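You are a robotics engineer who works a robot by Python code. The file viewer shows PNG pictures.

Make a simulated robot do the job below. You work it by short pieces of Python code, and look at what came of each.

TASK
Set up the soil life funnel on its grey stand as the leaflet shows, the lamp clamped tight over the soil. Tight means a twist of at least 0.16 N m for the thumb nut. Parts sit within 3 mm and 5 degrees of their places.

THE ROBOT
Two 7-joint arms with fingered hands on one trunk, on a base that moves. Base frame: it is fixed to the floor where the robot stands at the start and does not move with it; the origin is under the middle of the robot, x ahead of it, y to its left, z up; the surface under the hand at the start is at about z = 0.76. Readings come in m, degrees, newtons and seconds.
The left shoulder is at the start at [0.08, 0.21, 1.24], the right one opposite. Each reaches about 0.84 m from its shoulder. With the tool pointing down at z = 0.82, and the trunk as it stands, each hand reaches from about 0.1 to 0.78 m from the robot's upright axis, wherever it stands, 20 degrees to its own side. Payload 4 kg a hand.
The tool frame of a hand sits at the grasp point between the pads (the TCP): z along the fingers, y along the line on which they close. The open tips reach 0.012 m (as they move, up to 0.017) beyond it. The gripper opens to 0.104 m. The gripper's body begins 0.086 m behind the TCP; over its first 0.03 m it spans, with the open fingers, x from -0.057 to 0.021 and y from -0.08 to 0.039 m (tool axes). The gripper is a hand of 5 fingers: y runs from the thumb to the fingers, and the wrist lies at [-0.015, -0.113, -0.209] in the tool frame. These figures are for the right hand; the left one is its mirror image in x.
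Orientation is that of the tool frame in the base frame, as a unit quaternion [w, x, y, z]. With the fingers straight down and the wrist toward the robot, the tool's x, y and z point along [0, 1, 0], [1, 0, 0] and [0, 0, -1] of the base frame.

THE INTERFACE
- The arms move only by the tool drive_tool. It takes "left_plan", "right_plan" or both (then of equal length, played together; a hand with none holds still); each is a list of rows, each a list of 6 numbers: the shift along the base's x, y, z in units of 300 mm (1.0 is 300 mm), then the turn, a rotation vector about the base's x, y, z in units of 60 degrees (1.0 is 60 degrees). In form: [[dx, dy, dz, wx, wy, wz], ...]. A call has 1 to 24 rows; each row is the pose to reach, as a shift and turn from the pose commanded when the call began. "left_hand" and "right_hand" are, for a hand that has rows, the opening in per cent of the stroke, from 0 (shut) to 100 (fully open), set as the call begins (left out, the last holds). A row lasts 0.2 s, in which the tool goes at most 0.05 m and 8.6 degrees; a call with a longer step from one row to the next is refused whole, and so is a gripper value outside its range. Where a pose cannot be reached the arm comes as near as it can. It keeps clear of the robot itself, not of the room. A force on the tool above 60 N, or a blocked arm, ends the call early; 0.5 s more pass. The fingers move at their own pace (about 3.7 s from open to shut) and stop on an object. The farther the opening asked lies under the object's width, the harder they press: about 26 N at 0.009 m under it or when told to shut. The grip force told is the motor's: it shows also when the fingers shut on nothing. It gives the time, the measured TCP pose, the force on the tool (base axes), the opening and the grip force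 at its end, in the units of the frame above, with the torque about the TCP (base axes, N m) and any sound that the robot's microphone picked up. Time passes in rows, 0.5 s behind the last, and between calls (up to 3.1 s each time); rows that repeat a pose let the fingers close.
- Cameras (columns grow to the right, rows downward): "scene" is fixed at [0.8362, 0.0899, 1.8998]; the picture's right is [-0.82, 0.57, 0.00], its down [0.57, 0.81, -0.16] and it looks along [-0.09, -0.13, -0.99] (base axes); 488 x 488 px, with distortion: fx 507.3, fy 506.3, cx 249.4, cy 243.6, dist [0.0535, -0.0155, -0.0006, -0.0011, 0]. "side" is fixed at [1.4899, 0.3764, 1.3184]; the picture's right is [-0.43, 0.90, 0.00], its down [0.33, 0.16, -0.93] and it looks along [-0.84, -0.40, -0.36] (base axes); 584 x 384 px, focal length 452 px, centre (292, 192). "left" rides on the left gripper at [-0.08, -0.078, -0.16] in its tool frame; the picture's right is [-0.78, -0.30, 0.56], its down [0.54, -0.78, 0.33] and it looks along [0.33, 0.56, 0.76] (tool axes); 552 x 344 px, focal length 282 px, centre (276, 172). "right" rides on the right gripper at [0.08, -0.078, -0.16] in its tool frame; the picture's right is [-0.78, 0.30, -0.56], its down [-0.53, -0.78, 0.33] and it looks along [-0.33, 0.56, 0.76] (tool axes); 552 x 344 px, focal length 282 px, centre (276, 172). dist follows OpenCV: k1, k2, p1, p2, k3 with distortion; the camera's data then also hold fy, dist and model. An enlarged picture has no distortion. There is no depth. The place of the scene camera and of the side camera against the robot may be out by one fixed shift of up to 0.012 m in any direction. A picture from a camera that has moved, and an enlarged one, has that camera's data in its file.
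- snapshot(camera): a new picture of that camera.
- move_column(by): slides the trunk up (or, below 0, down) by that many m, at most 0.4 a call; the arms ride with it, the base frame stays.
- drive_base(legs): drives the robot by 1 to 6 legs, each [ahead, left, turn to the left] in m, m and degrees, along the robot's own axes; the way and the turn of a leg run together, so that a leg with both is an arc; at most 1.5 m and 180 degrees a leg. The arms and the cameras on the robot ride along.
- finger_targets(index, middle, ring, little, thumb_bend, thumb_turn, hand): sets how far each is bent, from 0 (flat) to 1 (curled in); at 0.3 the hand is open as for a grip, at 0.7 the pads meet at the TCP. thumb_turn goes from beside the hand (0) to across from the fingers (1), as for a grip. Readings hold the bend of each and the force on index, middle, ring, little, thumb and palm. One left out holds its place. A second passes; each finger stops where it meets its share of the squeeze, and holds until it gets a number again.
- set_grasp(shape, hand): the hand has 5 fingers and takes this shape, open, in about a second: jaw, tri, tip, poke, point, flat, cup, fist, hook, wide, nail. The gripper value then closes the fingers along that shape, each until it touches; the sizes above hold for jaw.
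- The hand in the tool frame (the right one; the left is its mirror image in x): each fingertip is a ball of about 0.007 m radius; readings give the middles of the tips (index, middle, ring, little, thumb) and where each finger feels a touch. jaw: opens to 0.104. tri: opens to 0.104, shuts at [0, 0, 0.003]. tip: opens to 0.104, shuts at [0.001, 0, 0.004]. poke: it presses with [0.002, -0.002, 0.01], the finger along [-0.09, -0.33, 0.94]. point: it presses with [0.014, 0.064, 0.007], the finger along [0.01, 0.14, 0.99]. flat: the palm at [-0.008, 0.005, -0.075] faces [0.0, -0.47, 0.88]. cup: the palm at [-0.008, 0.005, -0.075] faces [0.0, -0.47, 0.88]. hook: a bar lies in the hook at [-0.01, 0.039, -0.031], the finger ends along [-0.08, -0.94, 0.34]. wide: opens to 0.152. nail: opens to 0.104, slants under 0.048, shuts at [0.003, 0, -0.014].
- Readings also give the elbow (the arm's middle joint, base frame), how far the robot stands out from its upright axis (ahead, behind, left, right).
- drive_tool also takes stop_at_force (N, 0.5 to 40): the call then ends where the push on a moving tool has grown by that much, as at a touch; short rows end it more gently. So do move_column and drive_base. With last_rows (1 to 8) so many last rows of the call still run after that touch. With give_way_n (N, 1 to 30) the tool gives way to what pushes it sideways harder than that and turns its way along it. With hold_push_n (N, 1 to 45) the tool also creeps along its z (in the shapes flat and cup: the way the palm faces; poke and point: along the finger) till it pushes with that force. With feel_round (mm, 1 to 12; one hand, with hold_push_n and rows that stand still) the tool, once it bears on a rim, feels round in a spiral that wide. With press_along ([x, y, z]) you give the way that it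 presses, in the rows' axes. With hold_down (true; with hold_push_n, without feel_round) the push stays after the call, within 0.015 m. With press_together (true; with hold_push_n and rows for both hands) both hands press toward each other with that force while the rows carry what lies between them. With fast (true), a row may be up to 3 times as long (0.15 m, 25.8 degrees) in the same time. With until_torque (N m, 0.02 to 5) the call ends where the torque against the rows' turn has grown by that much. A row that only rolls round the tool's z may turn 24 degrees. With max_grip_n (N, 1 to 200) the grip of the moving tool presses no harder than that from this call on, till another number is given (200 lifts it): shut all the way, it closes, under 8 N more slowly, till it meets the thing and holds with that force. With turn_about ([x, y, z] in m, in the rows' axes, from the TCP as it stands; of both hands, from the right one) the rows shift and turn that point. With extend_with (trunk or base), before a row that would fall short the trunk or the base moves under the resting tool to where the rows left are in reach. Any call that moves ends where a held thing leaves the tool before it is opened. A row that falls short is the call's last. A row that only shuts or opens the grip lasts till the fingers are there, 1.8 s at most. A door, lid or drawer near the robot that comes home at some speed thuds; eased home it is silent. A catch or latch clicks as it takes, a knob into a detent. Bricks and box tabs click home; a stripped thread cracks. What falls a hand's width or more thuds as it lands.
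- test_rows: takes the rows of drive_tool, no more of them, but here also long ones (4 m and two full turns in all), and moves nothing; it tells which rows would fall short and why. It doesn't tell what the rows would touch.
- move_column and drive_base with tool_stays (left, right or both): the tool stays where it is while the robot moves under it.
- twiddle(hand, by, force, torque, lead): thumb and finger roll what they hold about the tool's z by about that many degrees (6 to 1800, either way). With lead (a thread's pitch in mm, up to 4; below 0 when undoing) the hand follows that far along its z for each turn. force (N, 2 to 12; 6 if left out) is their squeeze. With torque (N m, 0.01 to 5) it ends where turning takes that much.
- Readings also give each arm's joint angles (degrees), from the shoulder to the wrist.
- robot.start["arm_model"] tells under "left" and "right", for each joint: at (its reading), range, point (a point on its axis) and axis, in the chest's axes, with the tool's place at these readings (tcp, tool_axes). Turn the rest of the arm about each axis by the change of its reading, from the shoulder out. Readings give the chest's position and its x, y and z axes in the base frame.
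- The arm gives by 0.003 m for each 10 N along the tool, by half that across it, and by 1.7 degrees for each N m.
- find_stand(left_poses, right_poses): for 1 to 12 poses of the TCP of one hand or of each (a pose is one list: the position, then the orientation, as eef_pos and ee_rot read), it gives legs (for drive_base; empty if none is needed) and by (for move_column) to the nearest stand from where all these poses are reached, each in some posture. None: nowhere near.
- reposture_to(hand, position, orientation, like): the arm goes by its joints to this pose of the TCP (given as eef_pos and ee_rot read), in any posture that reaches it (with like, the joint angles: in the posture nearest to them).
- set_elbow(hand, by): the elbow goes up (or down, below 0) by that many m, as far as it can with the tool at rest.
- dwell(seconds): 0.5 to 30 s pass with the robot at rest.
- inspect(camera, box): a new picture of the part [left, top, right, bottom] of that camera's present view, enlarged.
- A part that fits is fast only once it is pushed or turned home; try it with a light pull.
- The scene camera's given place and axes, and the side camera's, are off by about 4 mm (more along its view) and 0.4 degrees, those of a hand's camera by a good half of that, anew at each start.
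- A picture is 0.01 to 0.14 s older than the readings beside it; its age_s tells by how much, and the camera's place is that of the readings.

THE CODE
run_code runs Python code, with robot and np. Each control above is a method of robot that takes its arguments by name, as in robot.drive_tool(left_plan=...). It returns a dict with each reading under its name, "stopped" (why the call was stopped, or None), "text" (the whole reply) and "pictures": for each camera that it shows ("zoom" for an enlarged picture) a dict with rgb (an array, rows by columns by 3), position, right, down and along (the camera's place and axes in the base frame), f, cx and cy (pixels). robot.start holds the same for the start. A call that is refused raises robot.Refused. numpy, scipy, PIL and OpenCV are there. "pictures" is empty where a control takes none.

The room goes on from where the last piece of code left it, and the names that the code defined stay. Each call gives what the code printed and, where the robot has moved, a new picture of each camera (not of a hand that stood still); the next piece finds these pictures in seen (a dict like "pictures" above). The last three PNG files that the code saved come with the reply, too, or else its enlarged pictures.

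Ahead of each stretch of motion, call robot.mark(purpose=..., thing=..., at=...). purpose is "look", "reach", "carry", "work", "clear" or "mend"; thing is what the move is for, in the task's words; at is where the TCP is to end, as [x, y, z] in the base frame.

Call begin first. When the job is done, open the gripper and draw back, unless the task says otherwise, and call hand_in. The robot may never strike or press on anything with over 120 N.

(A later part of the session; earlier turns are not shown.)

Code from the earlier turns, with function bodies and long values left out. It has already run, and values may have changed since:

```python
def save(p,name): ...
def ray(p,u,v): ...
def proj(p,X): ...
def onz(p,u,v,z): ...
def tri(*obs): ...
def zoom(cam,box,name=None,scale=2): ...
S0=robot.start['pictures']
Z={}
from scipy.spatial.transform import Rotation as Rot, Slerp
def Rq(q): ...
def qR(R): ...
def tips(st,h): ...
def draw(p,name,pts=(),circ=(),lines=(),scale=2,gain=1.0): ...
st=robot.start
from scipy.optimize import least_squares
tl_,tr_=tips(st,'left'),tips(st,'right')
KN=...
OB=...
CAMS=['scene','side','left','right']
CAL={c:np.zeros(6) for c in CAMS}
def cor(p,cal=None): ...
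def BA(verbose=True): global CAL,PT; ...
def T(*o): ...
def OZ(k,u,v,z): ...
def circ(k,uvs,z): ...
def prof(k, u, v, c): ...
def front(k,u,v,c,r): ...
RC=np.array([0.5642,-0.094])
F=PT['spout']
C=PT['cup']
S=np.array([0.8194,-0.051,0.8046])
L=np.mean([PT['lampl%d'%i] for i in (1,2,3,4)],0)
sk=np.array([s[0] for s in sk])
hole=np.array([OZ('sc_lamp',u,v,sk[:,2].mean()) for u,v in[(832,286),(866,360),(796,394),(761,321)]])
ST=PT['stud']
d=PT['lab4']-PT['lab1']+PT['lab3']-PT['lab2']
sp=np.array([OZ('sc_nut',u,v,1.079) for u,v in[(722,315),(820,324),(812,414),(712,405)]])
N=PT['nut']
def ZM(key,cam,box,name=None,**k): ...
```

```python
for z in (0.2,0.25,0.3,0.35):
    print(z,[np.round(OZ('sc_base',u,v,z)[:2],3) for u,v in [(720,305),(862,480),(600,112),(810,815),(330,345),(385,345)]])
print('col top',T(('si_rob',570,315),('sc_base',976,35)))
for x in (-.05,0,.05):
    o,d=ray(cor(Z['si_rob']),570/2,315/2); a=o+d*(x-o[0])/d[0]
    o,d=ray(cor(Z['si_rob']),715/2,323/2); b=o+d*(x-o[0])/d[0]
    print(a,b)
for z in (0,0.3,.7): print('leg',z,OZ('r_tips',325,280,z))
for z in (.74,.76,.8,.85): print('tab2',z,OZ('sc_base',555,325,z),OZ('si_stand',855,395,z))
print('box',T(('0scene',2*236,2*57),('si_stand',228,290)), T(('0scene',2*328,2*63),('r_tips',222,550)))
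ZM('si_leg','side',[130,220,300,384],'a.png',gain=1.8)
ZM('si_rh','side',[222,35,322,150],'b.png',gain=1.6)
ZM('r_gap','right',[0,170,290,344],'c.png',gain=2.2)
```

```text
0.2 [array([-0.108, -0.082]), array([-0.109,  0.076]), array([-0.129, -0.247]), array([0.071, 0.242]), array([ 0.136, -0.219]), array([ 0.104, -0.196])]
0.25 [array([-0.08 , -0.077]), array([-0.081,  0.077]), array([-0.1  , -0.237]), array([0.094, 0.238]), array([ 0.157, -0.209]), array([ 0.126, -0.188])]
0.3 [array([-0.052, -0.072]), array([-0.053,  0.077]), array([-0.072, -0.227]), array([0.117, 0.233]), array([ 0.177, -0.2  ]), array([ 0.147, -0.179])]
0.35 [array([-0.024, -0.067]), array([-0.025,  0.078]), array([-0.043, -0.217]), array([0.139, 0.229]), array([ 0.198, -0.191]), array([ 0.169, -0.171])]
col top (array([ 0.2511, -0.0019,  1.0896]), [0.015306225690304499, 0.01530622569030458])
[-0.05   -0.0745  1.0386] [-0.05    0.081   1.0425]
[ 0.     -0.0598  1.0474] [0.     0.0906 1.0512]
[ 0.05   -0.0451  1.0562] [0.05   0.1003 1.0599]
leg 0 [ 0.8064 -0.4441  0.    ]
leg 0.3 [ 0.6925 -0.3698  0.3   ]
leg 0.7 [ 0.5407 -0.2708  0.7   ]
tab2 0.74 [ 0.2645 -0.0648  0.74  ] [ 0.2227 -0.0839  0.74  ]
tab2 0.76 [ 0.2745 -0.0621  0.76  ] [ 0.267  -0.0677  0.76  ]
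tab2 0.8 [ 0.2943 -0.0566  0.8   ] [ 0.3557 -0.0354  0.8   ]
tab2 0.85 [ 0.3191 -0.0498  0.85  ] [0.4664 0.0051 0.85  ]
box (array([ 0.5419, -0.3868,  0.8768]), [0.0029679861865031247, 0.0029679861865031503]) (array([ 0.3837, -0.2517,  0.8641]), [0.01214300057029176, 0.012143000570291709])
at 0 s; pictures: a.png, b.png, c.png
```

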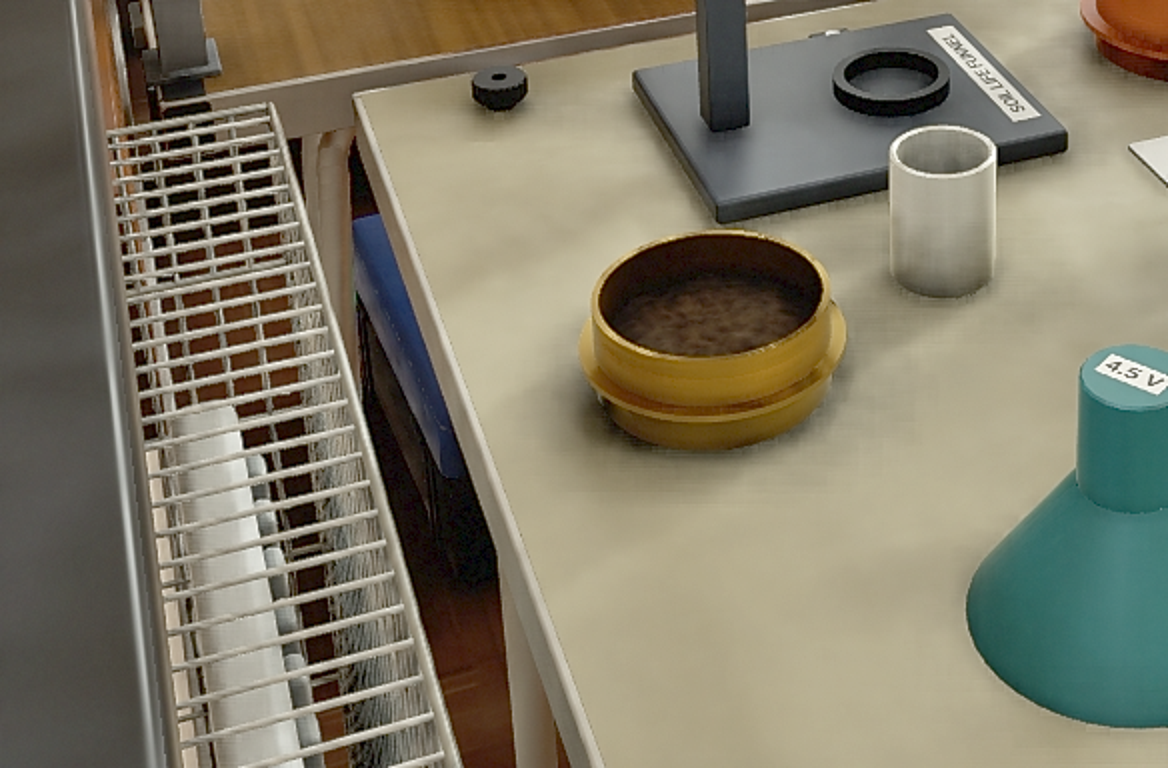

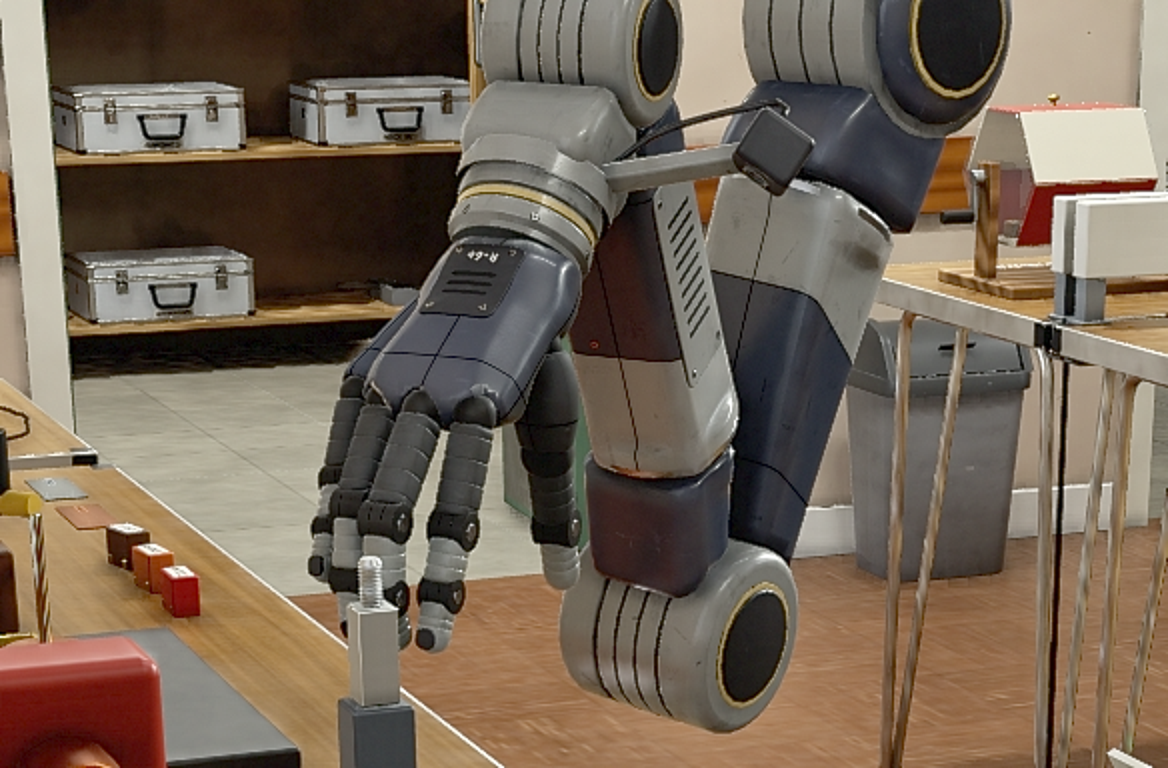

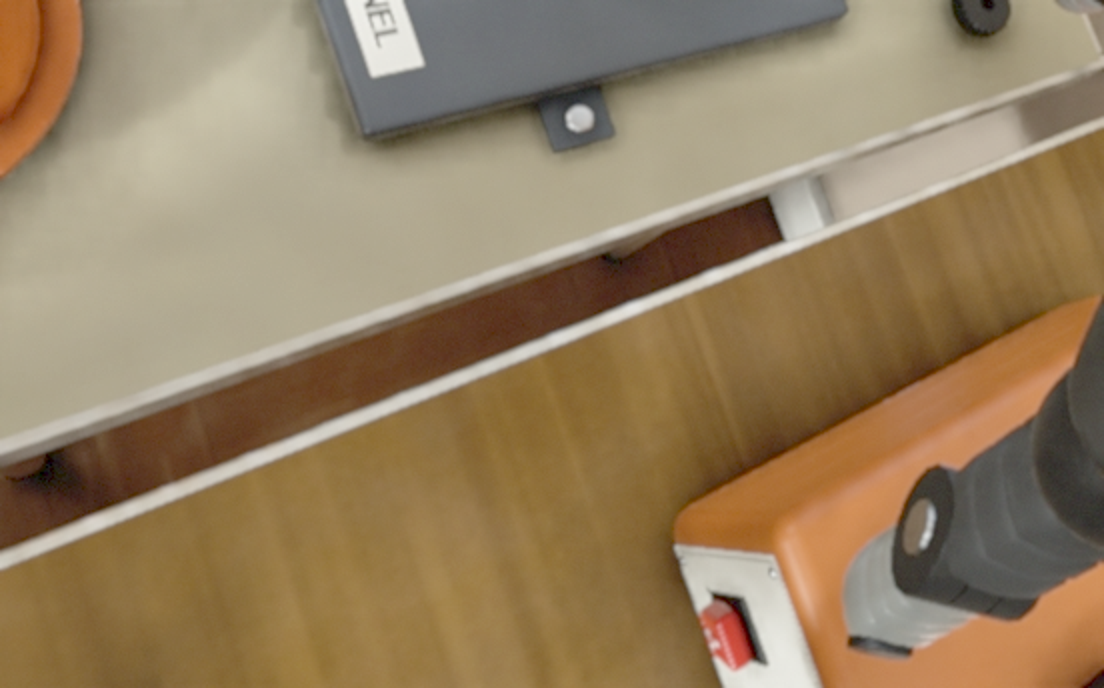

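```python
TH=np.radians(-41.3); U=np.array([np.cos(TH),np.sin(TH),0]); Wd=np.array([-np.sin(TH),np.cos(TH),0]); UP=np.array([0,0,1.])
def uw(X): X=np.asarray(X); return np.stack([X@U,X@Wd,X[...,2]],-1)
def xy(u,w,z=0): return u*U+w*Wd+z*UP
for uv in [(25,465),(625,248)]: X=OZ('r_gap',*uv,0); print(X,uw(X))
for z in (.4,.45): print('stool',[uw(OZ('si_leg',u,v,z)) for u,v in[(355,225),(445,475)]])
print([uw(OZ('0scene',2*u,2*v,.877)) for u,v in[(236,57),(328,63),(300,5)]])
for z in (.26,):print([uw(OZ('sc_base',u,v,z)) for u,v in[(330,345),(385,345)]])
print('strut',uw(T(('si_stand',1068,291),('0scene',2*388,2*257))[0]),uw(OZ('si_stand',945,660,.763)),uw(OZ('0scene',2*339,2*381,.763)))
print(uw(PT['leafTR']),uw(PT['leafTL']),uw(PT['leafb']),uw(OZ('0left',933,640,.762)))
src='''
import numpy as np
from scipy.spatial.transform import Rotation as Rot
def rodr(a,t):
    K=np.array([[0,-a[2],a[1]],[a[2],0,-a[0]],[-a[1],a[0],0]]); return np.eye(3)+np.sin(t)*K+(1-np.cos(t))*K@K
'''
exec(src)
AM={h:{k:np.array(v,float) for k,v in robot.start['arm_model'][h].items()} for h in('left','right')}
for h in AM: AM[h]['axis']/=np.linalg.norm(AM[h]['axis'],axis=1)[:,None]
def fk(h,q):
    m=AM[h]; R=np.eye(3); t=np.zeros(3); P=[];A=[]
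    for i in range(7):
        p=R@m['point'][i]+t; a=R@m['axis'][i]; P.append(p);A.append(a)
        Ri=rodr(a,np.radians(q[i]-m['at'][i])); R=Ri@R; t=Ri@(t-p)+p
    return R@m['tcp']+t,R@m['tool_axes'].T,np.array(P),np.array(A)
def chest(b): # b=(x,y,heading,z)
    R=rodr(UP,np.radians(b[2])); return np.array([b[0],b[1],b[3]])+R@np.array([.0027,0,0]),R
def ik(h,b,p,R,q0,pull=0.0,it=60):
    c,Rc=chest(b); pt=Rc.T@(p-c); Rt=Rc.T@R; q=np.array(q0,float); rg=AM[h]['range']
    for k in range(it):
        x,Rx,P,A=fk(h,q); e=np.r_[pt-x,0.2*Rot.from_matrix(Rt@Rx.T).as_rotvec()]
        n=np.linalg.norm(e)
        if n<2e-4: break
        J=np.r_[np.cross(A,x-P).T,0.2*A.T]
        if n>.08: e*=.08/n
        for _ in range(2):
            dq=np.degrees(J.T@np.linalg.solve(J@J.T+2e-4*np.eye(6),e))
            bad=((q+dq<rg[:,0]+2)&(q<=rg[:,0]+2.01))|((q+dq>rg[:,1]-2)&(q>=rg[:,1]-2.01))
            if not bad.any(): break
            J[:,bad]=0
        q=np.clip(q+dq,rg[:,0]+2,rg[:,1]-2)
    return q,n
for h in AM:
    x,R,P,A=fk(h,AM[h]['at']); print(R.T@(P[5]-x),np.linalg.norm(P[3]-P[1]),np.linalg.norm(P[5]-P[3]))
    q=AM[h]['at'].copy()
    for e in (2,10,20,30,147):
        q[3]=e; x,R,P,A=fk(h,q); print(e,np.linalg.norm(P[5]-P[1]))
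```

```text
[0.3181 0.0136 0.    ] [0.23   0.2202 0.    ]
[ 0.6726 -0.2982  0.    ] [0.7022 0.2199 0.    ]
stool [array([ 0.7153, -0.3152,  0.4   ]), array([0.7088, 0.0391, 0.4   ])]
stool [array([ 0.7235, -0.2285,  0.45  ]), array([0.7175, 0.1063, 0.45  ])]
[array([0.6595, 0.0682, 0.877 ]), array([0.4642, 0.0618, 0.877 ]), array([ 0.5355, -0.0635,  0.877 ])]
[array([ 0.2578, -0.0499,  0.26  ]), array([ 0.2204, -0.0539,  0.26  ])]
strut [0.3279 0.4798 0.969 ] [0.3727 0.4696 0.763 ] [0.3682 0.7238 0.763 ]
[0.3456 0.3907 1.0252] [0.346  0.8071 1.027 ] [0.3861 0.3893 0.7631] [0.197 0.39  0.762]
[ 0.015  -0.1135 -0.2092] 0.30073682847300226 0.30071474855749925
2 0.5993248500303215
10 0.5943398253350035
20 0.5840408494095322
30 0.5692969699743983
147 0.13202497447102973
[-0.015  -0.1135 -0.2093] 0.30070833044663065 0.30072420920172027
2 0.5993056568313446
10 0.5943206062942703
20 0.5840217297065647
30 0.5692780951180821
147 0.13201820954666157
at 0 s; pictures: none, as the robot has not moved
```

```python
def seg(a,b,r,n): return [list(np.array(a)+(np.array(b)-np.array(a))*t)+[r] for t in np.linspace(0,1,n)]
def hand_sph(h,op=0.104):
    s=[]; y=op/2+.007; dz=-max(0,op-.104)*.33
    for x,xk,z in[(.006,.011,.003),(-.011,-.009,.004),(-.028,-.029,0),(-.043,-.047,-.017)]:
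        k=[xk,.025,-.078]; pip=[(x+xk)/2,.03+.55*y+ (0 if x>-.04 else -.008),-.04+z*.5+dz*.5]; t=[x,y,z+dz]
        s+=seg(k,pip,.011,4)+seg(pip,t,.0085,5)
    s+=seg([0,-.04,-.095],[0,-.02-.6*y,-.045],.016,4)+seg([0,-.02-.6*y,-.045],[0,-y,.002+dz],.009,5)
    for x in(.003,-.018,-.039): s+=seg([x,.018,-.085],[x*.7-.004,-.04,-.118],.02,4)
    s+=seg([-.015,-.058,-.136],[-.015,-.1,-.19],.04,4)+[[-.015,-.1135,-.209,.05]]
    s+=seg([.02,-.078,-.16],[.07,-.083,-.168],.012,4)+[[.085,-.086,-.171,.025]]
    s=np.array(s)
    if h=='left': s[:,0]*=-1
    return s
def sbox(P,c,hs):
    d=np.abs(P-np.array(c))-np.array(hs); return np.linalg.norm(np.maximum(d,0),axis=1)+np.minimum(d.max(1),0)
def scyl(P,c,r,z0,z1,ri=None):
    rr=np.linalg.norm(P[:,:2]-np.array(c)[:2],axis=1); a=rr-r if ri is None else np.abs(rr-(r+ri)/2)-(r-ri)/2
    d=np.c_[a,np.abs(P[:,2]-(z0+z1)/2)-(z1-z0)/2]; return np.linalg.norm(np.maximum(d,0),axis=1)+np.minimum(d.max(1),0)
RC=np.array([0.5639,-0.0943,0])
state=dict(cup=0,funnel=0,sieve=0,lamp=0)
def sdf(P,state):
    Q=uw(P); o={}
    o['table']=sbox(Q,[.465,0,.735],[.29,.875,.025])
    a=np.arctan2(.346-.197,1.027-.762); e=np.array([np.sin(a),0,np.cos(a)]); n=np.array([np.cos(a),0,-np.sin(a)]); D=Q-np.array([.2715,.599,.8945])
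    o['leaf']=np.minimum(sbox(np.c_[D@e,D[:,1],D@n],[0,0,0],[.153,.21,.003]),np.minimum(sbox(Q,[.33,.473,.86],[.04,.003,.1]),sbox(Q,[.33,.724,.86],[.04,.003,.1])))
    o['post']=sbox(Q,[.581,.302,.927],[.011,.011,.167]); o['sbase']=sbox(Q,[.516,.302,.767],[.095,.076,.0075])
    o['ring']=scyl(P,RC,.069,.949,.957,.057)
    o['box']=np.minimum(sbox(Q,[.56,-.1,.83],[.11,.17,.07]),sbox(Q,[.31,-.1,.79],[.02,.19,.035]))
    o['wall']=.86-Q[:,0]
    if state['cup']==0: o['cup']=scyl(P,C,.025,.76,.825)
    if state['cup']==1: o['cup']=scyl(P,RC,.025,.775,.84)
    if state['funnel']==0: o['funnel']=np.min([scyl(P,F,r,.76,z) for r,z in[(.065,.781),(.056,.805),(.047,.82),(.038,.835),(.03,.85),(.02,.868),(.009,.917)]],0)
    if state['funnel']==1: o['funnel']=np.min([scyl(P,RC,r,z,.978) for r,z in[(.056,.93),(.038,.9),(.02,.87)]],0)
    if state['sieve']==0: o['sieve']=np.minimum(scyl(P,S,.0515,.76,.805),scyl(P,S,.058,.76,.78))
    if state['sieve']==1: o['sieve']=scyl(P,RC,.055,.96,1.007)
    if state['lamp']==0: o['lamp']=np.min([scyl(P,L,r,.76,z) for r,z in[(.06,.775),(.045,.795),(.032,.815),(.02,.865)]]+[scyl(P,sk.mean(0),.018,.76,.794)],0)
    if state['lamp']==1: o['lamp']=np.min([scyl(P,RC,r,1.0436,z+.2836) for r,z in[(.06,.77),(.05,.785),(.04,.80),(.03,.815),(.02,.865)]],0)
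    return o
def body(h,b,q,op=.104):
    c,Rc=chest(b); x,R,P,A=fk(h,q); s=hand_sph(h,op)
    hs=np.c_[c+(x+s[:,:3]@R.T)@Rc.T,s[:,3]]
    Pw=c+P@Rc.T
    arm=np.array(seg(Pw[5],Pw[4],.042,8)+[list(Pw[3])+[.058]]+seg(Pw[1],Pw[1]+(Pw[2]-Pw[1])*2.8,.048,7))
    return hs,arm,Pw
def clear(sp,state,skip=()):
    o=sdf(sp[:,:3],state); r={k:float((v-sp[:,3]).min()) for k,v in o.items() if k not in skip}; k=min(r,key=r.get); return round(r[k],3),k
def handw(h,p,R,op): s=hand_sph(h,op); return np.c_[p+s[:,:3]@R.T,s[:,3]]
def Rz(a): return rodr(UP,np.radians(a))
R0=np.array([[0,1,0],[1,0,0],[0,0,-1.]])
def Rtop(psi): return Rz(psi-41.3)@R0    # psi: heading of tool y in the table frame
def Rside(h,psi,th,flip=False):
    a=Rz(psi-41.3)@np.array([1,0,0.]); t=np.radians(th); z=a*np.cos(t)-UP*np.sin(t); up=a*np.sin(t)+UP*np.cos(t)
    x=up if (h=='right')!=flip else -up
    return np.stack([x,np.cross(z,x),z],1)
def stand(u,w,hd,z): p=xy(u,w); return (p[0],p[1],hd-41.3,z)
b0=(0,0,0,1.24)
hs,arm,_=body('right',b0,st['right_joint angles'])
draw(cor(Z['si_rh']),'a.png',circ=[(s[:3],s[3]) for s in np.r_[hs,arm]],gain=1.5)
for th in (30,38,45):
  print(th)
  for psi in range(-100,-20,10):
    R=Rside('left',psi,th)
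    print('  ',psi,clear(handw('left',np.r_[C[:2],.812],R,.085),state,['cup']),clear(handw('left',np.r_[RC[:2],.84],R,.075),state,['cup']),uw(np.r_[C[:2],.812]+R@[.015,-.1135,-.209]))
```

```text
30
   -100 (-0.0, 'sieve') (-0.002, 'leaf') [0.4434 0.6656 0.9035]
   -90 (0.008, 'sieve') (-0.036, 'leaf') [0.409  0.6487 0.9035]
   -80 (0.015, 'table') (-0.047, 'leaf') [0.378  0.6262 0.9035]
   -70 (0.012, 'leaf') (-0.033, 'leaf') [0.3513 0.5985 0.9035]
   -60 (-0.006, 'leaf') (-0.052, 'leaf') [0.3299 0.5667 0.9035]
   -50 (-0.02, 'leaf') (-0.031, 'leaf') [0.3144 0.5317 0.9035]
   -40 (-0.032, 'leaf') (-0.003, 'funnel') [0.3051 0.4944 0.9035]
   -30 (-0.038, 'leaf') (-0.033, 'funnel') [0.3025 0.4562 0.9035]
38
   -100 (0.003, 'sieve') (-0.012, 'leaf') [0.4409 0.6512 0.9289]
   -90 (0.01, 'sieve') (-0.048, 'leaf') [0.409  0.6342 0.9289]
   -80 (0.018, 'sieve') (-0.033, 'leaf') [0.3805 0.6118 0.9289]
   -70 (0.004, 'leaf') (-0.042, 'leaf') [0.3563 0.5848 0.9289]
   -60 (-0.013, 'leaf') (-0.048, 'leaf') [0.3372 0.5541 0.9289]
   -50 (-0.024, 'leaf') (-0.019, 'leaf') [0.3237 0.5205 0.9289]
   -40 (-0.041, 'leaf') (0.001, 'funnel') [0.3163 0.4851 0.9289]
   -30 (-0.032, 'leaf') (-0.014, 'funnel') [0.3151 0.4489 0.9289]
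45
   -100 (0.008, 'sieve') (-0.014, 'leaf') [0.4382 0.6359 0.9492]
   -90 (0.013, 'sieve') (-0.03, 'leaf') [0.409  0.6186 0.9492]
   -80 (0.018, 'leaf') (-0.028, 'leaf') [0.3832 0.5965 0.9492]
   -70 (-0.001, 'leaf') (-0.047, 'leaf') [0.3616 0.5702 0.9492]
   -60 (-0.016, 'leaf') (-0.041, 'leaf') [0.345  0.5406 0.9492]
   -50 (-0.026, 'leaf') (-0.008, 'leaf') [0.3337 0.5086 0.9492]
   -40 (-0.051, 'leaf') (0.013, 'funnel') [0.3282 0.4751 0.9492]
   -30 (-0.03, 'leaf') (0.004, 'funnel') [0.3286 0.4411 0.9492]
at 0 s; pictures: a.png
```

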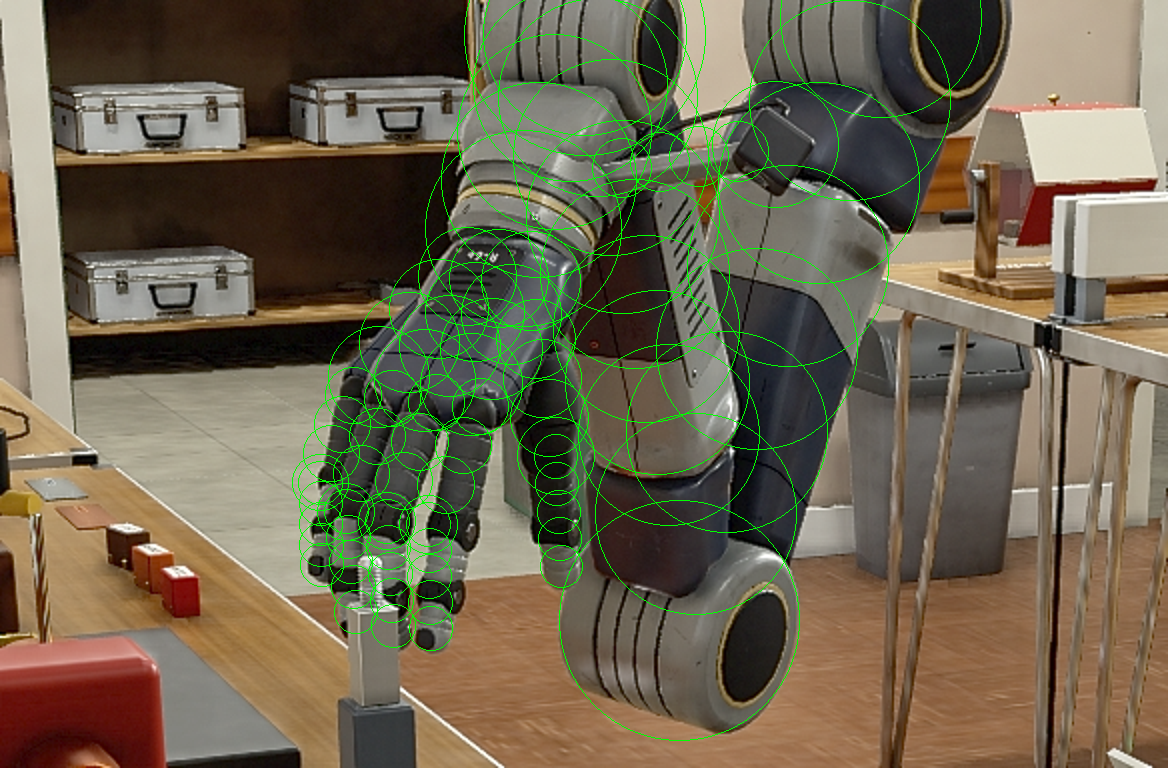

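```python
def family(h,b,p,R,q0=None,step=8,n=25):
    q,e=ik(h,b,p,R,AM[h]['at'] if q0 is None else q0,it=120)
    if e>1e-3: return []
    out=[q]
    for sg in(1,-1):
        qq=q.copy(); prev=None
        for k in range(n):
            x,Rx,P,A=fk(h,qq); J=np.r_[np.cross(A,x-P).T,A.T]; v=np.linalg.svd(J)[2][-1]
            if prev is None: v=v*np.sign(v[2])*sg
            elif v@prev<0: v=-v
            prev=v; q2=qq+step*v; rg=AM[h]['range']
            if (q2<rg[:,0]+2).any() or (q2>rg[:,1]-2).any(): break
            qq,e=ik(h,b,p,R,q2)
            if e>1e-3: break
            out=out+[qq] if sg==1 else [qq]+out
    return out
def show(h,b,p,R,state,skip=(),op=.08,every=3,q0=None):
    f=family(h,b,p,R,q0)
    print(' hand',clear(handw(h,p,R,op),state,skip),'n',len(f))
    for q in f[::every]:
        hs,arm,P=body(h,b,q); print('    ',np.round(q).astype(int),np.round(uw(P[3]),3),clear(arm,state))
for h,rng in (('left',range(-140,30,10)),('right',range(-10,130,10))):
  for th in (35,45):
    print(h,th)
    for psi in rng:
        R=Rside(h,psi,th)
        print('  ',psi,clear(handw(h,np.r_[C[:2],.812],R,.075),state,['cup']),clear(handw(h,np.r_[RC[:2],.84],R,.07),state,['cup']))
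B=stand(.12,.52,-10,1.40)
show('left',B,np.r_[C[:2],.812],Rside('left',-88,45),state,['cup'])
show('left',B,np.r_[RC[:2],.827],Rside('left',-120,45),state,['cup'])
```

```text
left 35
   -140 (-0.008, 'sieve') (-0.006, 'post')
   -130 (-0.009, 'sieve') (0.001, 'post')
   -120 (-0.008, 'sieve') (0.003, 'post')
   -110 (-0.002, 'sieve') (0.011, 'post')
   -100 (0.004, 'sieve') (-0.008, 'leaf')
   -90 (0.011, 'sieve') (-0.044, 'leaf')
   -80 (0.018, 'table') (-0.039, 'leaf')
   -70 (0.007, 'leaf') (-0.039, 'leaf')
   -60 (-0.011, 'leaf') (-0.05, 'leaf')
   -50 (-0.023, 'leaf') (-0.024, 'leaf')
   -40 (-0.037, 'leaf') (-0.002, 'funnel')
   -30 (-0.035, 'leaf') (-0.021, 'funnel')
   -20 (-0.028, 'leaf') (-0.018, 'funnel')
   -10 (-0.017, 'leaf') (0.007, 'funnel')
   0 (0.007, 'ring') (0.032, 'sbase')
   10 (-0.002, 'ring') (0.032, 'sbase')
   20 (-0.013, 'ring') (0.032, 'sbase')
left 45
   -140 (0.001, 'sieve') (-0.007, 'post')
   -130 (-0.001, 'sieve') (0.001, 'post')
   -120 (-0.001, 'sieve') (0.003, 'post')
   -110 (0.002, 'sieve') (0.012, 'post')
   -100 (0.009, 'sieve') (-0.014, 'leaf')
   -90 (0.015, 'sieve') (-0.03, 'leaf')
   -80 (0.018, 'leaf') (-0.028, 'leaf')
   -70 (-0.001, 'leaf') (-0.047, 'leaf')
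   -60 (-0.016, 'leaf') (-0.041, 'leaf')
   -50 (-0.026, 'leaf') (-0.008, 'leaf')
   -40 (-0.051, 'leaf') (0.013, 'funnel')
   -30 (-0.03, 'leaf') (0.004, 'funnel')
   -20 (-0.025, 'leaf') (0.01, 'funnel')
   -10 (-0.012, 'leaf') (0.015, 'ring')
   0 (0.01, 'ring') (0.015, 'ring')
   10 (-0.017, 'ring') (0.015, 'ring')
   20 (-0.046, 'ring') (0.015, 'ring')
right 35
   -10 (0.016, 'leaf') (-0.029, 'leaf')
   0 (-0.003, 'leaf') (-0.049, 'leaf')
   10 (-0.018, 'leaf') (-0.04, 'leaf')
   20 (-0.034, 'leaf') (-0.004, 'leaf')
   30 (-0.049, 'leaf') (-0.021, 'funnel')
   40 (-0.03, 'leaf') (-0.019, 'funnel')
   50 (-0.023, 'leaf') (0.002, 'funnel')
   60 (-0.002, 'leaf') (0.032, 'sbase')
   70 (0.017, 'funnel') (0.032, 'sbase')
   80 (-0.002, 'ring') (0.031, 'post')
   90 (-0.019, 'ring') (0.024, 'post')
   100 (-0.021, 'ring') (0.017, 'post')
   110 (-0.02, 'ring') (0.004, 'box')
   120 (-0.021, 'ring') (0.001, 'box')
right 45
   -10 (0.02, 'leaf') (-0.025, 'leaf')
   0 (0.001, 'leaf') (-0.045, 'leaf')
   10 (-0.014, 'leaf') (-0.045, 'leaf')
   20 (-0.025, 'leaf') (-0.012, 'leaf')
   30 (-0.047, 'leaf') (0.008, 'funnel')
   40 (-0.03, 'leaf') (0.005, 'funnel')
   50 (-0.026, 'leaf') (0.015, 'ring')
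   60 (-0.015, 'leaf') (0.015, 'ring')
   70 (0.009, 'ring') (0.015, 'ring')
   80 (-0.014, 'ring') (0.015, 'ring')
   90 (-0.042, 'ring') (0.015, 'ring')
   100 (-0.044, 'ring') (0.015, 'ring')
   110 (-0.026, 'ring') (0.012, 'post')
   120 (-0.032, 'ring') (0.004, 'post')
 hand (0.015, 'sieve') n 37
     [104 -39 -39  63  41 -51 -74] [0.238 0.511 1.178] (-0.032, 'leaf')
     [ 90 -32 -45  63  52 -43 -64] [0.193 0.547 1.153] (-0.039, 'leaf')
     [ 75 -24 -49  63  62 -35 -55] [0.165 0.597 1.132] (-0.042, 'leaf')
     [ 57 -17 -48  63  71 -26 -48] [0.156 0.649 1.117] (-0.042, 'leaf')
     [ 38 -12 -40  63  78 -19 -43] [0.16  0.687 1.11 ] (-0.041, 'leaf')
     [ 19 -10 -28  63  83 -15 -41] [0.167 0.712 1.107] (-0.039, 'leaf')
     [  0  -9 -15  63  87 -12 -39] [0.174 0.73  1.106] (-0.037, 'leaf')
     [-19  -8  -1  63  92  -9 -39] [0.182 0.744 1.106] (-0.035, 'leaf')
     [-38  -8  13  63  97  -6 -40] [0.19  0.757 1.106] (-0.033, 'leaf')
     [-54  -9  25  63 108  -4 -46] [0.199 0.769 1.107] (-0.034, 'leaf')
     [-63 -10  31  63 124  -2 -60] [0.205 0.776 1.108] (-0.036, 'leaf')
     [-67 -10  33  63 141  -2 -76] [0.209 0.78  1.108] (-0.036, 'leaf')
     [-69 -11  35  63 158  -2 -92] [0.211 0.782 1.109] (-0.037, 'leaf')
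 hand (0.001, 'post') n 42
     [  7  29 -89  45 160  -7 -67] [0.38  0.726 1.137] (0.035, 'leaf')
     [  7  27 -84  45 141  -8 -53] [0.369 0.726 1.131] (0.03, 'leaf')
     [  6  24 -77  45 122 -10 -41] [0.354 0.724 1.124] (0.022, 'leaf')
     [  2  20 -64  45 105 -13 -33] [0.333 0.718 1.116] (0.011, 'leaf')
     [ -5  17 -46  45  92 -17 -31] [0.31  0.707 1.109] (0.0, 'leaf')
     [-16  15 -27  45  84 -21 -31] [0.292 0.695 1.106] (-0.006, 'leaf')
     [-28  14  -8  45  78 -24 -32] [0.278 0.683 1.104] (-0.011, 'leaf')
     [-41  14  12  45  72 -27 -34] [0.266 0.67  1.104] (-0.014, 'leaf')
     [-53  15  31  45  66 -30 -36] [0.254 0.654 1.106] (-0.017, 'leaf')
     [-63  18  51  45  60 -33 -40] [0.243 0.633 1.11 ] (-0.02, 'leaf')
     [-71  22  70  45  51 -38 -45] [0.234 0.605 1.12 ] (-0.019, 'leaf')
     [-74  28  89  45  41 -42 -52] [0.231 0.569 1.136] (-0.013, 'leaf')
     [-72  36 105  45  29 -47 -61] [0.242 0.532 1.16 ] (-0.003, 'leaf')
     [-67  43 121  45  16 -50 -70] [0.266 0.502 1.188] (0.009, 'leaf')
at 0 s; pictures: none, as the robot has not moved
```

```python
from scipy.ndimage import gaussian_filter1d
cur=dict(robot.start)
def upd(r):
    for k,v in r.items():
        if k!='pictures': cur[k]=v
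    return r
def pose(h): return np.array(cur[h+'_eef_pos'],float),Rq(cur[h+'_ee_rot']).as_matrix()
def bnow():
    c=np.array(cur['chest position']); ax=np.array(cur['chest axes'])[0]; return (c[0]-.0027*ax[0],c[1]-.0027*ax[1],np.degrees(np.arctan2(ax[1],ax[0])),c[2])
def ang(A,B): return np.degrees(Rot.from_matrix(B@A.T).magnitude())
def path(wps,v=.035,w=7.5,n=None,sm=1.0,ease=1.5):
    P=[];Q=[]
    for (p0,A),(p1,B_) in zip(wps[:-1],wps[1:]):
        m=max(2,int(20*max(np.linalg.norm(p1-p0)/v,ang(A,B_)/w))); t=np.linspace(0,1,m,endpoint=False)
        P+=list(p0+t[:,None]*(p1-p0)); Q+=list(Slerp([0,1],Rot.from_matrix([A,B_]))(t).as_quat())
    P.append(wps[-1][0]);Q.append(Rot.from_matrix(wps[-1][1]).as_quat())
    for i in range(1,len(Q)):
        if Q[i]@Q[i-1]<0: Q[i]=-Q[i]
    X=np.c_[P,Q]
    if len(wps)>2 and sm>0:
        k=min(len(X)-1,int(40*sm)); X=gaussian_filter1d(np.r_[2*X[0]-X[k:0:-1],X,2*X[-1]-X[-2:-k-2:-1]],k/4.01,axis=0)[k:-k]
    P=X[:,:3];Q=Rot.from_quat(X[:,3:])
    s=np.r_[0,np.cumsum(np.maximum(np.linalg.norm(np.diff(P,axis=0),axis=1)/v,np.degrees((Q[1:]*Q[:-1].inv()).magnitude())/w)+1e-9)]
    def prof_(n): i=np.arange(n); return np.minimum(1,np.minimum(i+1,n-i)/(ease+1))
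    if n is None:
        n=1
        while prof_(n).sum()<s[-1]: n+=1
    c=np.cumsum(prof_(n)); c=np.minimum(c/c[-1]*s[-1],s[-1])
    Rs=Slerp(s,Q)(c).as_matrix()
    return [(np.array([np.interp(x,s,P[:,j]) for j in range(3)]),R) for x,R in zip(c,Rs)]
def rows(h,pl,base=None):
    p0,A=base or pose(h)
    return [[float(x) for x in np.r_[(p-p0)/.3,np.degrees(Rot.from_matrix(R@A.T).as_rotvec())/60]] for p,R in pl]
def check(h,pl,state,skip=(),op=.104,b=None,q=None,held=None,every=1,quiet=False):
    b=b or bnow(); q=np.array(cur[h+'_joint angles'] if q is None else q,float); worst=(9,'')
    for i,(p,R) in enumerate(pl):
        q,e=ik(h,b,p,R,q); hs,arm,P=body(h,b,q,op); ch=clear(handw(h,p,R,op),state,skip); ca=clear(arm,state)
        ex=clear(np.c_[p+held[:,:3]@R.T,held[:,3]],state,skip) if held is not None else ''
        worst=min(worst,ch,ca)
        if not quiet and (i%every==0 or i==len(pl)-1 or e>1e-3): print(i,np.round(p,3),np.round(q).astype(int),'E' if e>1e-3 else '',ch,ca,ex)
    print('rows',len(pl),'worst',worst,'elbow',np.round(P[3],3))
    return q
def rep(r,hs=('left','right')):
    print('t',r.get('time'),'stopped',r['stopped'],'chest',cur['chest position'])
    for h in hs: print(h,cur[h+'_eef_pos'],cur[h+'_ee_rot'],'F',cur[h+'_contact_force'],'T',cur[h+'_wrist_torque'],'w',cur[h+'_gripper_width'],cur[h+'_finger_force'],cur[h+'_finger forces'],'q',cur[h+'_joint angles'],'el',cur[h+'_elbow'])
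def run(h,pl,op=None,**k):
    a={h+'_plan':rows(h,pl)}
    if op is not None: a[h+'_hand']=op
    r=upd(robot.drive_tool(**a,**k)); rep(r,[h]); p,R=pose(h); print(' err mm',np.round((p-pl[-1][0])*1000,1),'deg',round(ang(R,pl[-1][1]),2)); return r
st_nf=dict(state,funnel=2)
for th in (20,25,30,35):
    print(th,[(psi,clear(handw('right',np.r_[C[:2],.812],Rside('right',psi,th),.075),st_nf,['cup','table'])) for psi in (64,68,72,76,80)])
show('right',b0,np.r_[C[:2],.812],Rside('right',70,28),st_nf,['cup'],every=4)
Fg=np.r_[F[:2],.895]
for psi in (35,50):
    show('left',b0,Fg,Rside('left',psi,12,True),state,['funnel'],every=5)
```

```text
20 [(64, (0.003, 'sbase')), (68, (0.003, 'sbase')), (72, (0.004, 'sbase')), (76, (0.0, 'ring')), (80, (-0.01, 'ring'))]
25 [(64, (0.007, 'sbase')), (68, (0.007, 'sbase')), (72, (0.008, 'sbase')), (76, (0.006, 'ring')), (80, (-0.004, 'ring'))]
30 [(64, (0.012, 'sbase')), (68, (0.012, 'sbase')), (72, (0.013, 'sbase')), (76, (0.013, 'sbase')), (80, (0.006, 'ring'))]
35 [(64, (0.011, 'leaf')), (68, (0.018, 'sbase')), (72, (0.017, 'ring')), (76, (0.007, 'ring')), (80, (-0.002, 'ring'))]
 hand (0.01, 'sbase') n 8
     [-25  37 -13  32 -72 -40 170] [0.27  0.044 0.989] (0.043, 'ring')
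     [-33  37  12  32 -90 -35 169] [0.239 0.055 0.989] (0.043, 'ring')
 hand (0.053, 'leaf') n 42
     [ -2 -27 -11 107 -98  32   5] [-0.198  0.116  0.981] (0.182, 'table')
     [-33 -26   7 107 -90  18   8] [-0.228  0.187  0.98 ] (0.182, 'table')
     [-59 -29  21 107 -72   6  -2] [-0.237  0.253  0.988] (0.182, 'table')
     [-65 -31  24 107 -43   3 -28] [-0.236  0.271  0.992] (0.182, 'table')
     [-67 -31  25 107 -14   2 -56] [-0.236  0.278  0.993] (0.182, 'table')
     [-69 -32  25 107  14   2 -84] [-0.236  0.283  0.994] (0.182, 'table')
     [ -71  -32   26  107   43    3 -111] [-0.235  0.289  0.996] (0.182, 'table')
     [ -76  -34   28  107   72    6 -138] [-0.232  0.307  1.001] (0.182, 'table')
     [ -99  -42   34  107   93   22 -147] [-0.203  0.385  1.03 ] (0.182, 'table')
 hand (0.062, 'leaf') n 44
     [ -10  -28  -19  107   77   -1 -168] [-0.216  0.136  0.983] (0.175, 'table')
     [ -11  -28  -18  107   49    0 -140] [-0.216  0.138  0.983] (0.175, 'table')
     [ -11  -28  -18  107   21    0 -112] [-0.216  0.139  0.983] (0.176, 'table')
     [-12 -28 -18 107  -8   0 -83] [-0.216  0.139  0.983] (0.175, 'table')
     [-12 -27 -18 107 -36   0 -55] [-0.216  0.14   0.983] (0.175, 'table')
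     [-12 -27 -18 107 -64   0 -27] [-0.217  0.141  0.982] (0.175, 'table')
     [-19 -27 -14 107 -88  -3   0] [-0.22   0.157  0.98 ] (0.175, 'table')
     [-50 -25   4 107 -83 -17   5] [-0.223  0.233  0.977] (0.175, 'table')
     [-82 -29  22 107 -78 -32  11] [-0.205  0.31   0.986] (0.175, 'table')
at 0 s; pictures: none, as the robot has not moved
```

```python
for psi,th in ((25,15),(35,20),(45,15)):
    Rf=Rside('left',psi,th,True)
    pre=Fg-0.06*Rf[:,2]
    p0,A=pose('left')
    mid=(np.array([0.42,0.13,0.97]),Slerp([0,1],Rot.from_matrix([A,Rf]))(0.45).as_matrix())
    pl=path([(p0,A),mid,(pre,Rf)])
    check('left',pl,state,every=2)
    print(robot.test_rows(left_plan=rows('left',pl)))
Rc=Rside('right',70,31)
p0,A=pose('right')
pl=path([(p0,A),(xy(.36,.2,.9),Rside('right',80,31)),(xy(.47,.38,.83),Rc)],v=.045,w=8.3)
check('right',pl,st_nf,every=2,op=.075)
print(robot.test_rows(right_plan=rows('right',pl)))
```

```text
0 [0.495 0.213 0.99 ] [  6  25  -3 112   3 -99  -4]  (0.026, 'leaf') (0.211, 'table') 
2 [0.477 0.193 0.985] [  5  16  -6 120   3 -91 -11]  (0.022, 'leaf') (0.224, 'table') 
4 [0.456 0.17  0.98 ] [  5   4  -9 127   4 -79 -22]  (0.021, 'leaf') (0.242, 'leaf') 
6 [0.436 0.148 0.974] [  4  -8 -10 131   6 -65 -35]  (0.019, 'leaf') (0.255, 'leaf') 
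8 [0.418 0.127 0.967] [  1 -19  -8 132  13 -50 -53]  (0.026, 'leaf') (0.254, 'funnel') 
10 [0.403 0.108 0.955] [ -8 -28  -2 130  27 -37 -75]  (0.045, 'leaf') (0.25, 'funnel') 
12 [0.389 0.089 0.943] [-23 -33   8 127  44 -26 -97]  (0.027, 'funnel') (0.247, 'funnel') 
14 [0.376 0.07  0.93 ] [ -45  -39   18  122   64  -14 -119]  (0.023, 'funnel') (0.244, 'funnel') 
16 [0.362 0.051 0.918] [ -84  -51   28  118   78   11 -128]  (0.043, 'funnel') (0.24, 'funnel') 
18 [0.353 0.039 0.911] [ -94  -55   28  116   71   16 -123]  (0.061, 'funnel') (0.231, 'table') 
rows 19 worst (0.019, 'leaf') elbow [0.087 0.465 1.082]
{'stopped': None, 'text': 'every row is in reach\nleft fingertips at the last pose, as now bent (base frame): [[0.337, -0.016, 0.904], [0.342, -0.018, 0.92], [0.342, -0.019, 0.937], [0.329, -0.012, 0.957], [0.371, 0.096, 0.91]]', 'every row is in reach': '', 'left fingertips at the last pose, as now bent (base frame)': [[0.337, -0.016, 0.904], [0.342, -0.018, 0.92], [0.342, -0.019, 0.937], [0.329, -0.012, 0.957], [0.371, 0.096, 0.91]], 'pictures': {}}
0 [0.494 0.212 0.99 ] [  6  25  -3 113   3 -99  -4]  (0.026, 'leaf') (0.211, 'table') 
2 [0.474 0.189 0.984] [  5  16  -7 121   2 -91 -11]  (0.02, 'leaf') (0.224, 'table') 
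4 [0.451 0.164 0.978] [  4   4 -10 128   1 -80 -21]  (0.019, 'leaf') (0.241, 'leaf') 
6 [0.428 0.139 0.972] [  2  -9 -13 132   0 -65 -34]  (0.017, 'leaf') (0.255, 'funnel') 
8 [0.41  0.115 0.962] [ -2 -21 -12 133   4 -49 -49]  (0.029, 'leaf') (0.248, 'funnel') 
10 [0.394 0.091 0.949] [-11 -29  -7 130  12 -35 -67]  (0.032, 'funnel') (0.243, 'funnel') 
12 [0.378 0.067 0.936] [-25 -34   0 127  20 -23 -82]  (0.019, 'funnel') (0.24, 'funnel') 
14 [0.362 0.044 0.923] [-42 -37   8 123  25 -14 -93]  (0.04, 'funnel') (0.237, 'funnel') 
16 [0.353 0.029 0.916] [-52 -38  11 121  26 -10 -97]  (0.06, 'funnel') (0.235, 'funnel') 
rows 17 worst (0.017, 'leaf') elbow [-0.047  0.365  1.017]
{'stopped': None, 'text': 'every row is in reach\nleft fingertips at the last pose, as now bent (base frame): [[0.346, -0.028, 0.909], [0.353, -0.029, 0.924], [0.355, -0.031, 0.942], [0.342, -0.026, 0.962], [0.36, 0.089, 0.915]]', 'every row is in reach': '', 'left fingertips at the last pose, as now bent (base frame)': [[0.346, -0.028, 0.909], [0.353, -0.029, 0.924], [0.355, -0.031, 0.942], [0.342, -0.026, 0.962], [0.36, 0.089, 0.915]], 'pictures': {}}
0 [0.494 0.212 0.99 ] [  6  25  -3 113   3 -99  -3]  (0.026, 'leaf') (0.211, 'table') 
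2 [0.474 0.189 0.984] [  4  16  -8 121  -1 -92 -10]  (0.02, 'leaf') (0.223, 'table') 
4 [0.451 0.164 0.978] [  2   4 -12 127  -6 -80 -17]  (0.019, 'leaf') (0.237, 'leaf') 
6 [0.428 0.139 0.972] [ -1  -9 -16 131 -11 -65 -25]  (0.016, 'leaf') (0.247, 'funnel') 
8 [0.41  0.113 0.961] [ -6 -21 -17 131 -17 -48 -33]  (0.027, 'leaf') (0.239, 'funnel') 
10 [0.393 0.087 0.947] [-11 -29 -17 128 -22 -31 -39]  (0.03, 'funnel') (0.234, 'funnel') 
12 [0.377 0.061 0.933] [-16 -35 -16 124 -27 -18 -45]  (0.014, 'funnel') (0.234, 'funnel') 
14 [0.361 0.035 0.919] [-20 -37 -15 119 -33  -7 -50]  (0.039, 'funnel') (0.233, 'table') 
16 [0.351 0.019 0.911] [-22 -37 -14 116 -36  -2 -53]  (0.061, 'funnel') (0.221, 'table') 
rows 17 worst (0.014, 'funnel') elbow [-0.1    0.29   1.013]
{'stopped': None, 'text': 'every row is in reach\nleft fingertips at the last pose, as now bent (base frame): [[0.355, -0.038, 0.904], [0.36, -0.038, 0.92], [0.361, -0.039, 0.937], [0.346, -0.037, 0.957], [0.348, 0.079, 0.91]]', 'every row is in reach': '', 'left fingertips at the last pose, as now bent (base frame)': [[0.355, -0.038, 0.904], [0.36, -0.038, 0.92], [0.361, -0.039, 0.937], [0.346, -0.037, 0.957], [0.348, 0.079, 0.91]], 'pictures': {}}
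0 [ 0.43  -0.223  1.025] [  21   25  -14  126   11 -112    5]  (0.098, 'ring') (0.078, 'box') 
2 [ 0.425 -0.196  1.001] [ 19  11 -14 131   8 -99  15]  (0.076, 'ring') (0.071, 'box') 
4 [ 0.419 -0.167  0.973] [ 16  -6 -15 133   4 -78  28]  (0.057, 'ring') (0.123, 'box') 
6 [ 0.413 -0.137  0.946] [ 15 -23 -19 131  -4 -53  44]  (0.049, 'ring') (0.173, 'table') 
8 [ 0.407 -0.108  0.919] [ 22 -36 -28 124 -17 -29  63]  (0.049, 'box') (0.17, 'box') 
10 [ 0.439 -0.076  0.887] [ 46 -42 -44 109 -31 -13  73]  (0.052, 'ring') (0.126, 'box') 
12 [ 0.518 -0.052  0.86 ] [ 77 -44 -62  91 -43  -7  72]  (0.031, 'ring') (0.105, 'box') 
14 [ 0.588 -0.03   0.835] [103 -56 -63  71 -54   8  63]  (0.024, 'sbase') (0.097, 'ring') 
15 [ 0.604 -0.025  0.83 ] [105 -54 -68  66 -22   8  33]  (0.019, 'sbase') (0.087, 'ring') 
rows 16 worst (0.019, 'sbase') elbow [0.126 0.033 1.07 ]
{'stopped': None, 'text': 'every row is in reach\nright fingertips at the last pose, as now bent (base frame): [[0.636, -0.073, 0.835], [0.63, -0.078, 0.82], [0.619, -0.084, 0.807], [0.597, -0.093, 0.804], [0.577, 0.028, 0.83]]', 'every row is in reach': '', 'right fingertips at the last pose, as now bent (base frame)': [[0.636, -0.073, 0.835], [0.63, -0.078, 0.82], [0.619, -0.084, 0.807], [0.597, -0.093, 0.804], [0.577, 0.028, 0.83]], 'pictures': {}}
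at 0 s; pictures: scene, side
```

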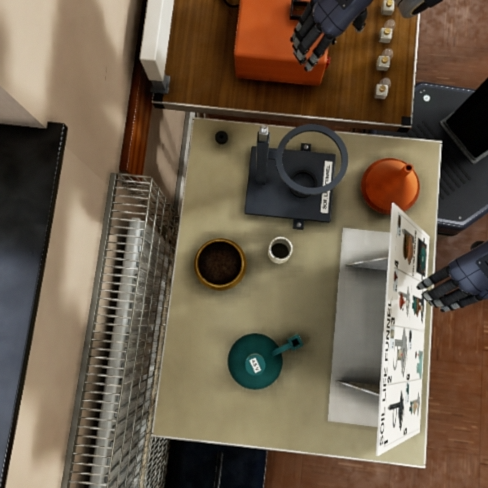

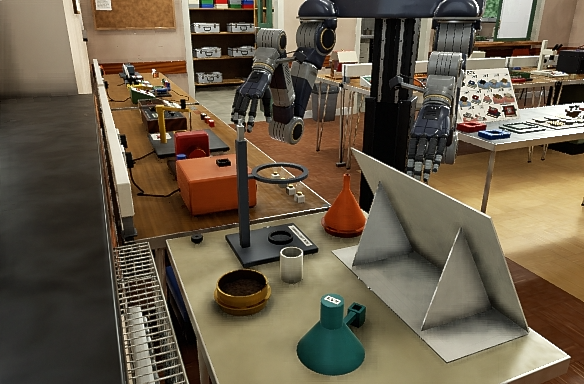

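```python
Rf=Rside('left',68,5,True); pre=Fg-0.045*Rf[:,2]
p0,A=pose('left')
mid=(np.array([0.405,0.135,0.985]),Slerp([0,1],Rot.from_matrix([A,Rf]))(0.3).as_matrix())
mid2=(np.array([0.345,0.02,0.93]),Slerp([0,1],Rot.from_matrix([A,Rf]))(0.8).as_matrix())
pl=path([(p0,A),mid,mid2,(pre,Rf)])
check('left',pl,state,every=2)
t=robot.test_rows(left_plan=rows('left',pl));print(t['text'])
if t['text'].startswith('every'):
    robot.mark(purpose='reach',thing='funnel',at=[float(x) for x in Fg])
    r=upd(robot.set_grasp(shape='tri',hand='left')); print(r['text'])
    r=run('left',pl,op=42); print(cur['left_fingertips'])
    tp=tips(cur,'left')
    ZM('si1','side',[305,160,385,224],'a.png',circ=[(x,.007) for x in tp],gain=1.4)
    ZM('sc1','scene',[385,115,475,205],'b.png',circ=[(x,.007) for x in tp],gain=1.4)
```

```text
0 [0.49  0.209 0.99 ] [   5   25   -4  113    1 -100   -2]  (0.028, 'leaf') (0.211, 'table') 
2 [0.451 0.175 0.988] [  0  14 -12 124  -9 -95  -4]  (0.027, 'leaf') (0.225, 'table') 
4 [0.41  0.138 0.984] [ -8   1 -22 131 -28 -87  -4]  (0.034, 'leaf') (0.254, 'funnel') 
6 [0.389 0.105 0.971] [-15  -9 -30 129 -47 -77  -1]  (0.039, 'leaf') (0.242, 'funnel') 
8 [0.373 0.073 0.955] [-22 -15 -34 123 -63 -70   3]  (0.037, 'funnel') (0.238, 'funnel') 
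10 [0.356 0.041 0.94 ] [-27 -17 -37 114 -78 -67   7]  (0.024, 'funnel') (0.242, 'table') 
12 [0.351 0.016 0.923] [-31 -18 -37 106 -89 -62   9]  (0.041, 'funnel') (0.199, 'table') 
14 [0.365 0.005 0.903] [-33 -18 -31  98 -98 -54  11]  (0.05, 'funnel') (0.158, 'table') 
15 [0.369 0.003 0.899] [ -33  -18  -30   96 -101  -53   11]  (0.05, 'funnel') (0.149, 'table') 
rows 16 worst (0.024, 'funnel') elbow [-0.004  0.278  0.96 ]
every row is in reach
left fingertips at the last pose, as now bent (base frame): [[0.396, -0.047, 0.892], [0.399, -0.047, 0.909], [0.397, -0.049, 0.927], [0.38, -0.054, 0.943], [0.343, 0.057, 0.899]]
time: 0.9
left_eef_pos: [0.4985, 0.2174, 0.9909]
left_ee_rot: [-0.001, 0.707, 0.707, 0.0]
left_contact_force: [0.5, 0.5, 0.0]
left_wrist_torque: [-0.02, 0.01, 0.02]
left_gripper_width: 0.102
left_finger_force: 0.1
left_shape: tri
left_bend: [0.31, 0.3, 0.92, 0.92, 0.3, 0.97]
left_finger forces: [0.0, 0.1, 0.1, 0.0, 0.0, 0.0]
left_fingertips: [[-0.0095, 0.0581, 0.0034], [0.0096, 0.0589, 0.0036], [0.0255, -0.0077, -0.0497], [0.0371, -0.0084, -0.0564], [0.0003, -0.0592, 0.002]]
left_joint angles: [6.3, 27.0, -2.2, 111.1, 3.5, -101.1, -2.1]
left_elbow: [0.1987, 0.2223, 0.9639]
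right_eef_pos: [0.4314, -0.2282, 1.0304]
right_ee_rot: [-0.001, 0.707, 0.707, 0.0]
right_contact_force: [-0.3, -0.3, 0.5]
right_wrist_torque: [0.01, 0.01, 0.01]
right_gripper_width: 0.1037
right_finger_force: 0.0
right_shape: jaw
right_bend: [0.3, 0.3, 0.3, 0.3, 0.3, 0.97]
right_finger forces: [0.0, 0.0, 0.0, 0.0, 0.0, 0.1]
right_fingertips: [[0.0065, 0.0574, 0.0025], [-0.0116, 0.0592, 0.0039], [-0.0289, 0.0591, -0.0004], [-0.0425, 0.0563, -0.0188], [-0.0002, -0.0592, 0.0025]]
right_joint angles: [21.1, 28.4, -14.7, 125.6, 11.6, -115.4, 2.7]
right_elbow: [0.1962, -0.2614, 0.9667]
trunk travel left (down, up): [-0.615, 0.225]
robot x, y, heading: [0.0014, -0.0024, -0.2]
stands out: [0.575, 0.27, 0.281, 0.313]
chest position: [0.0027, -0.0004, 1.2401]
chest axes: [[1.0, 0.0, -0.0022], [0.0, 1.0, 0.0001], [0.0022, -0.0001, 1.0]]
t 5.2 stopped None chest [0.0021, -0.0008, 1.2397]
left [0.3682, 0.0037, 0.9002] [-0.156, 0.717, 0.171, 0.657] F [0.3, -0.8, -0.2] T [0.0, -0.02, 0.0] w 0.0436 0.1 [0.1, 0.1, 0.1, 0.0, 0.0, 0.1] q [-34.5, -17.9, -29.1, 96.9, -100.3, -53.2, 11.0] el [-0.0042, 0.2815, 0.9602]
 err mm [-0.6  0.7  1.3] deg 0.1
[[-0.0083, 0.0294, 0.0037], [0.0074, 0.0289, 0.0038], [0.0251, -0.007, -0.0557], [0.0374, -0.0076, -0.062], [-0.001, -0.03, 0.0036]]
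at 5 s; pictures: scene, left, side, a.png, b.png
```

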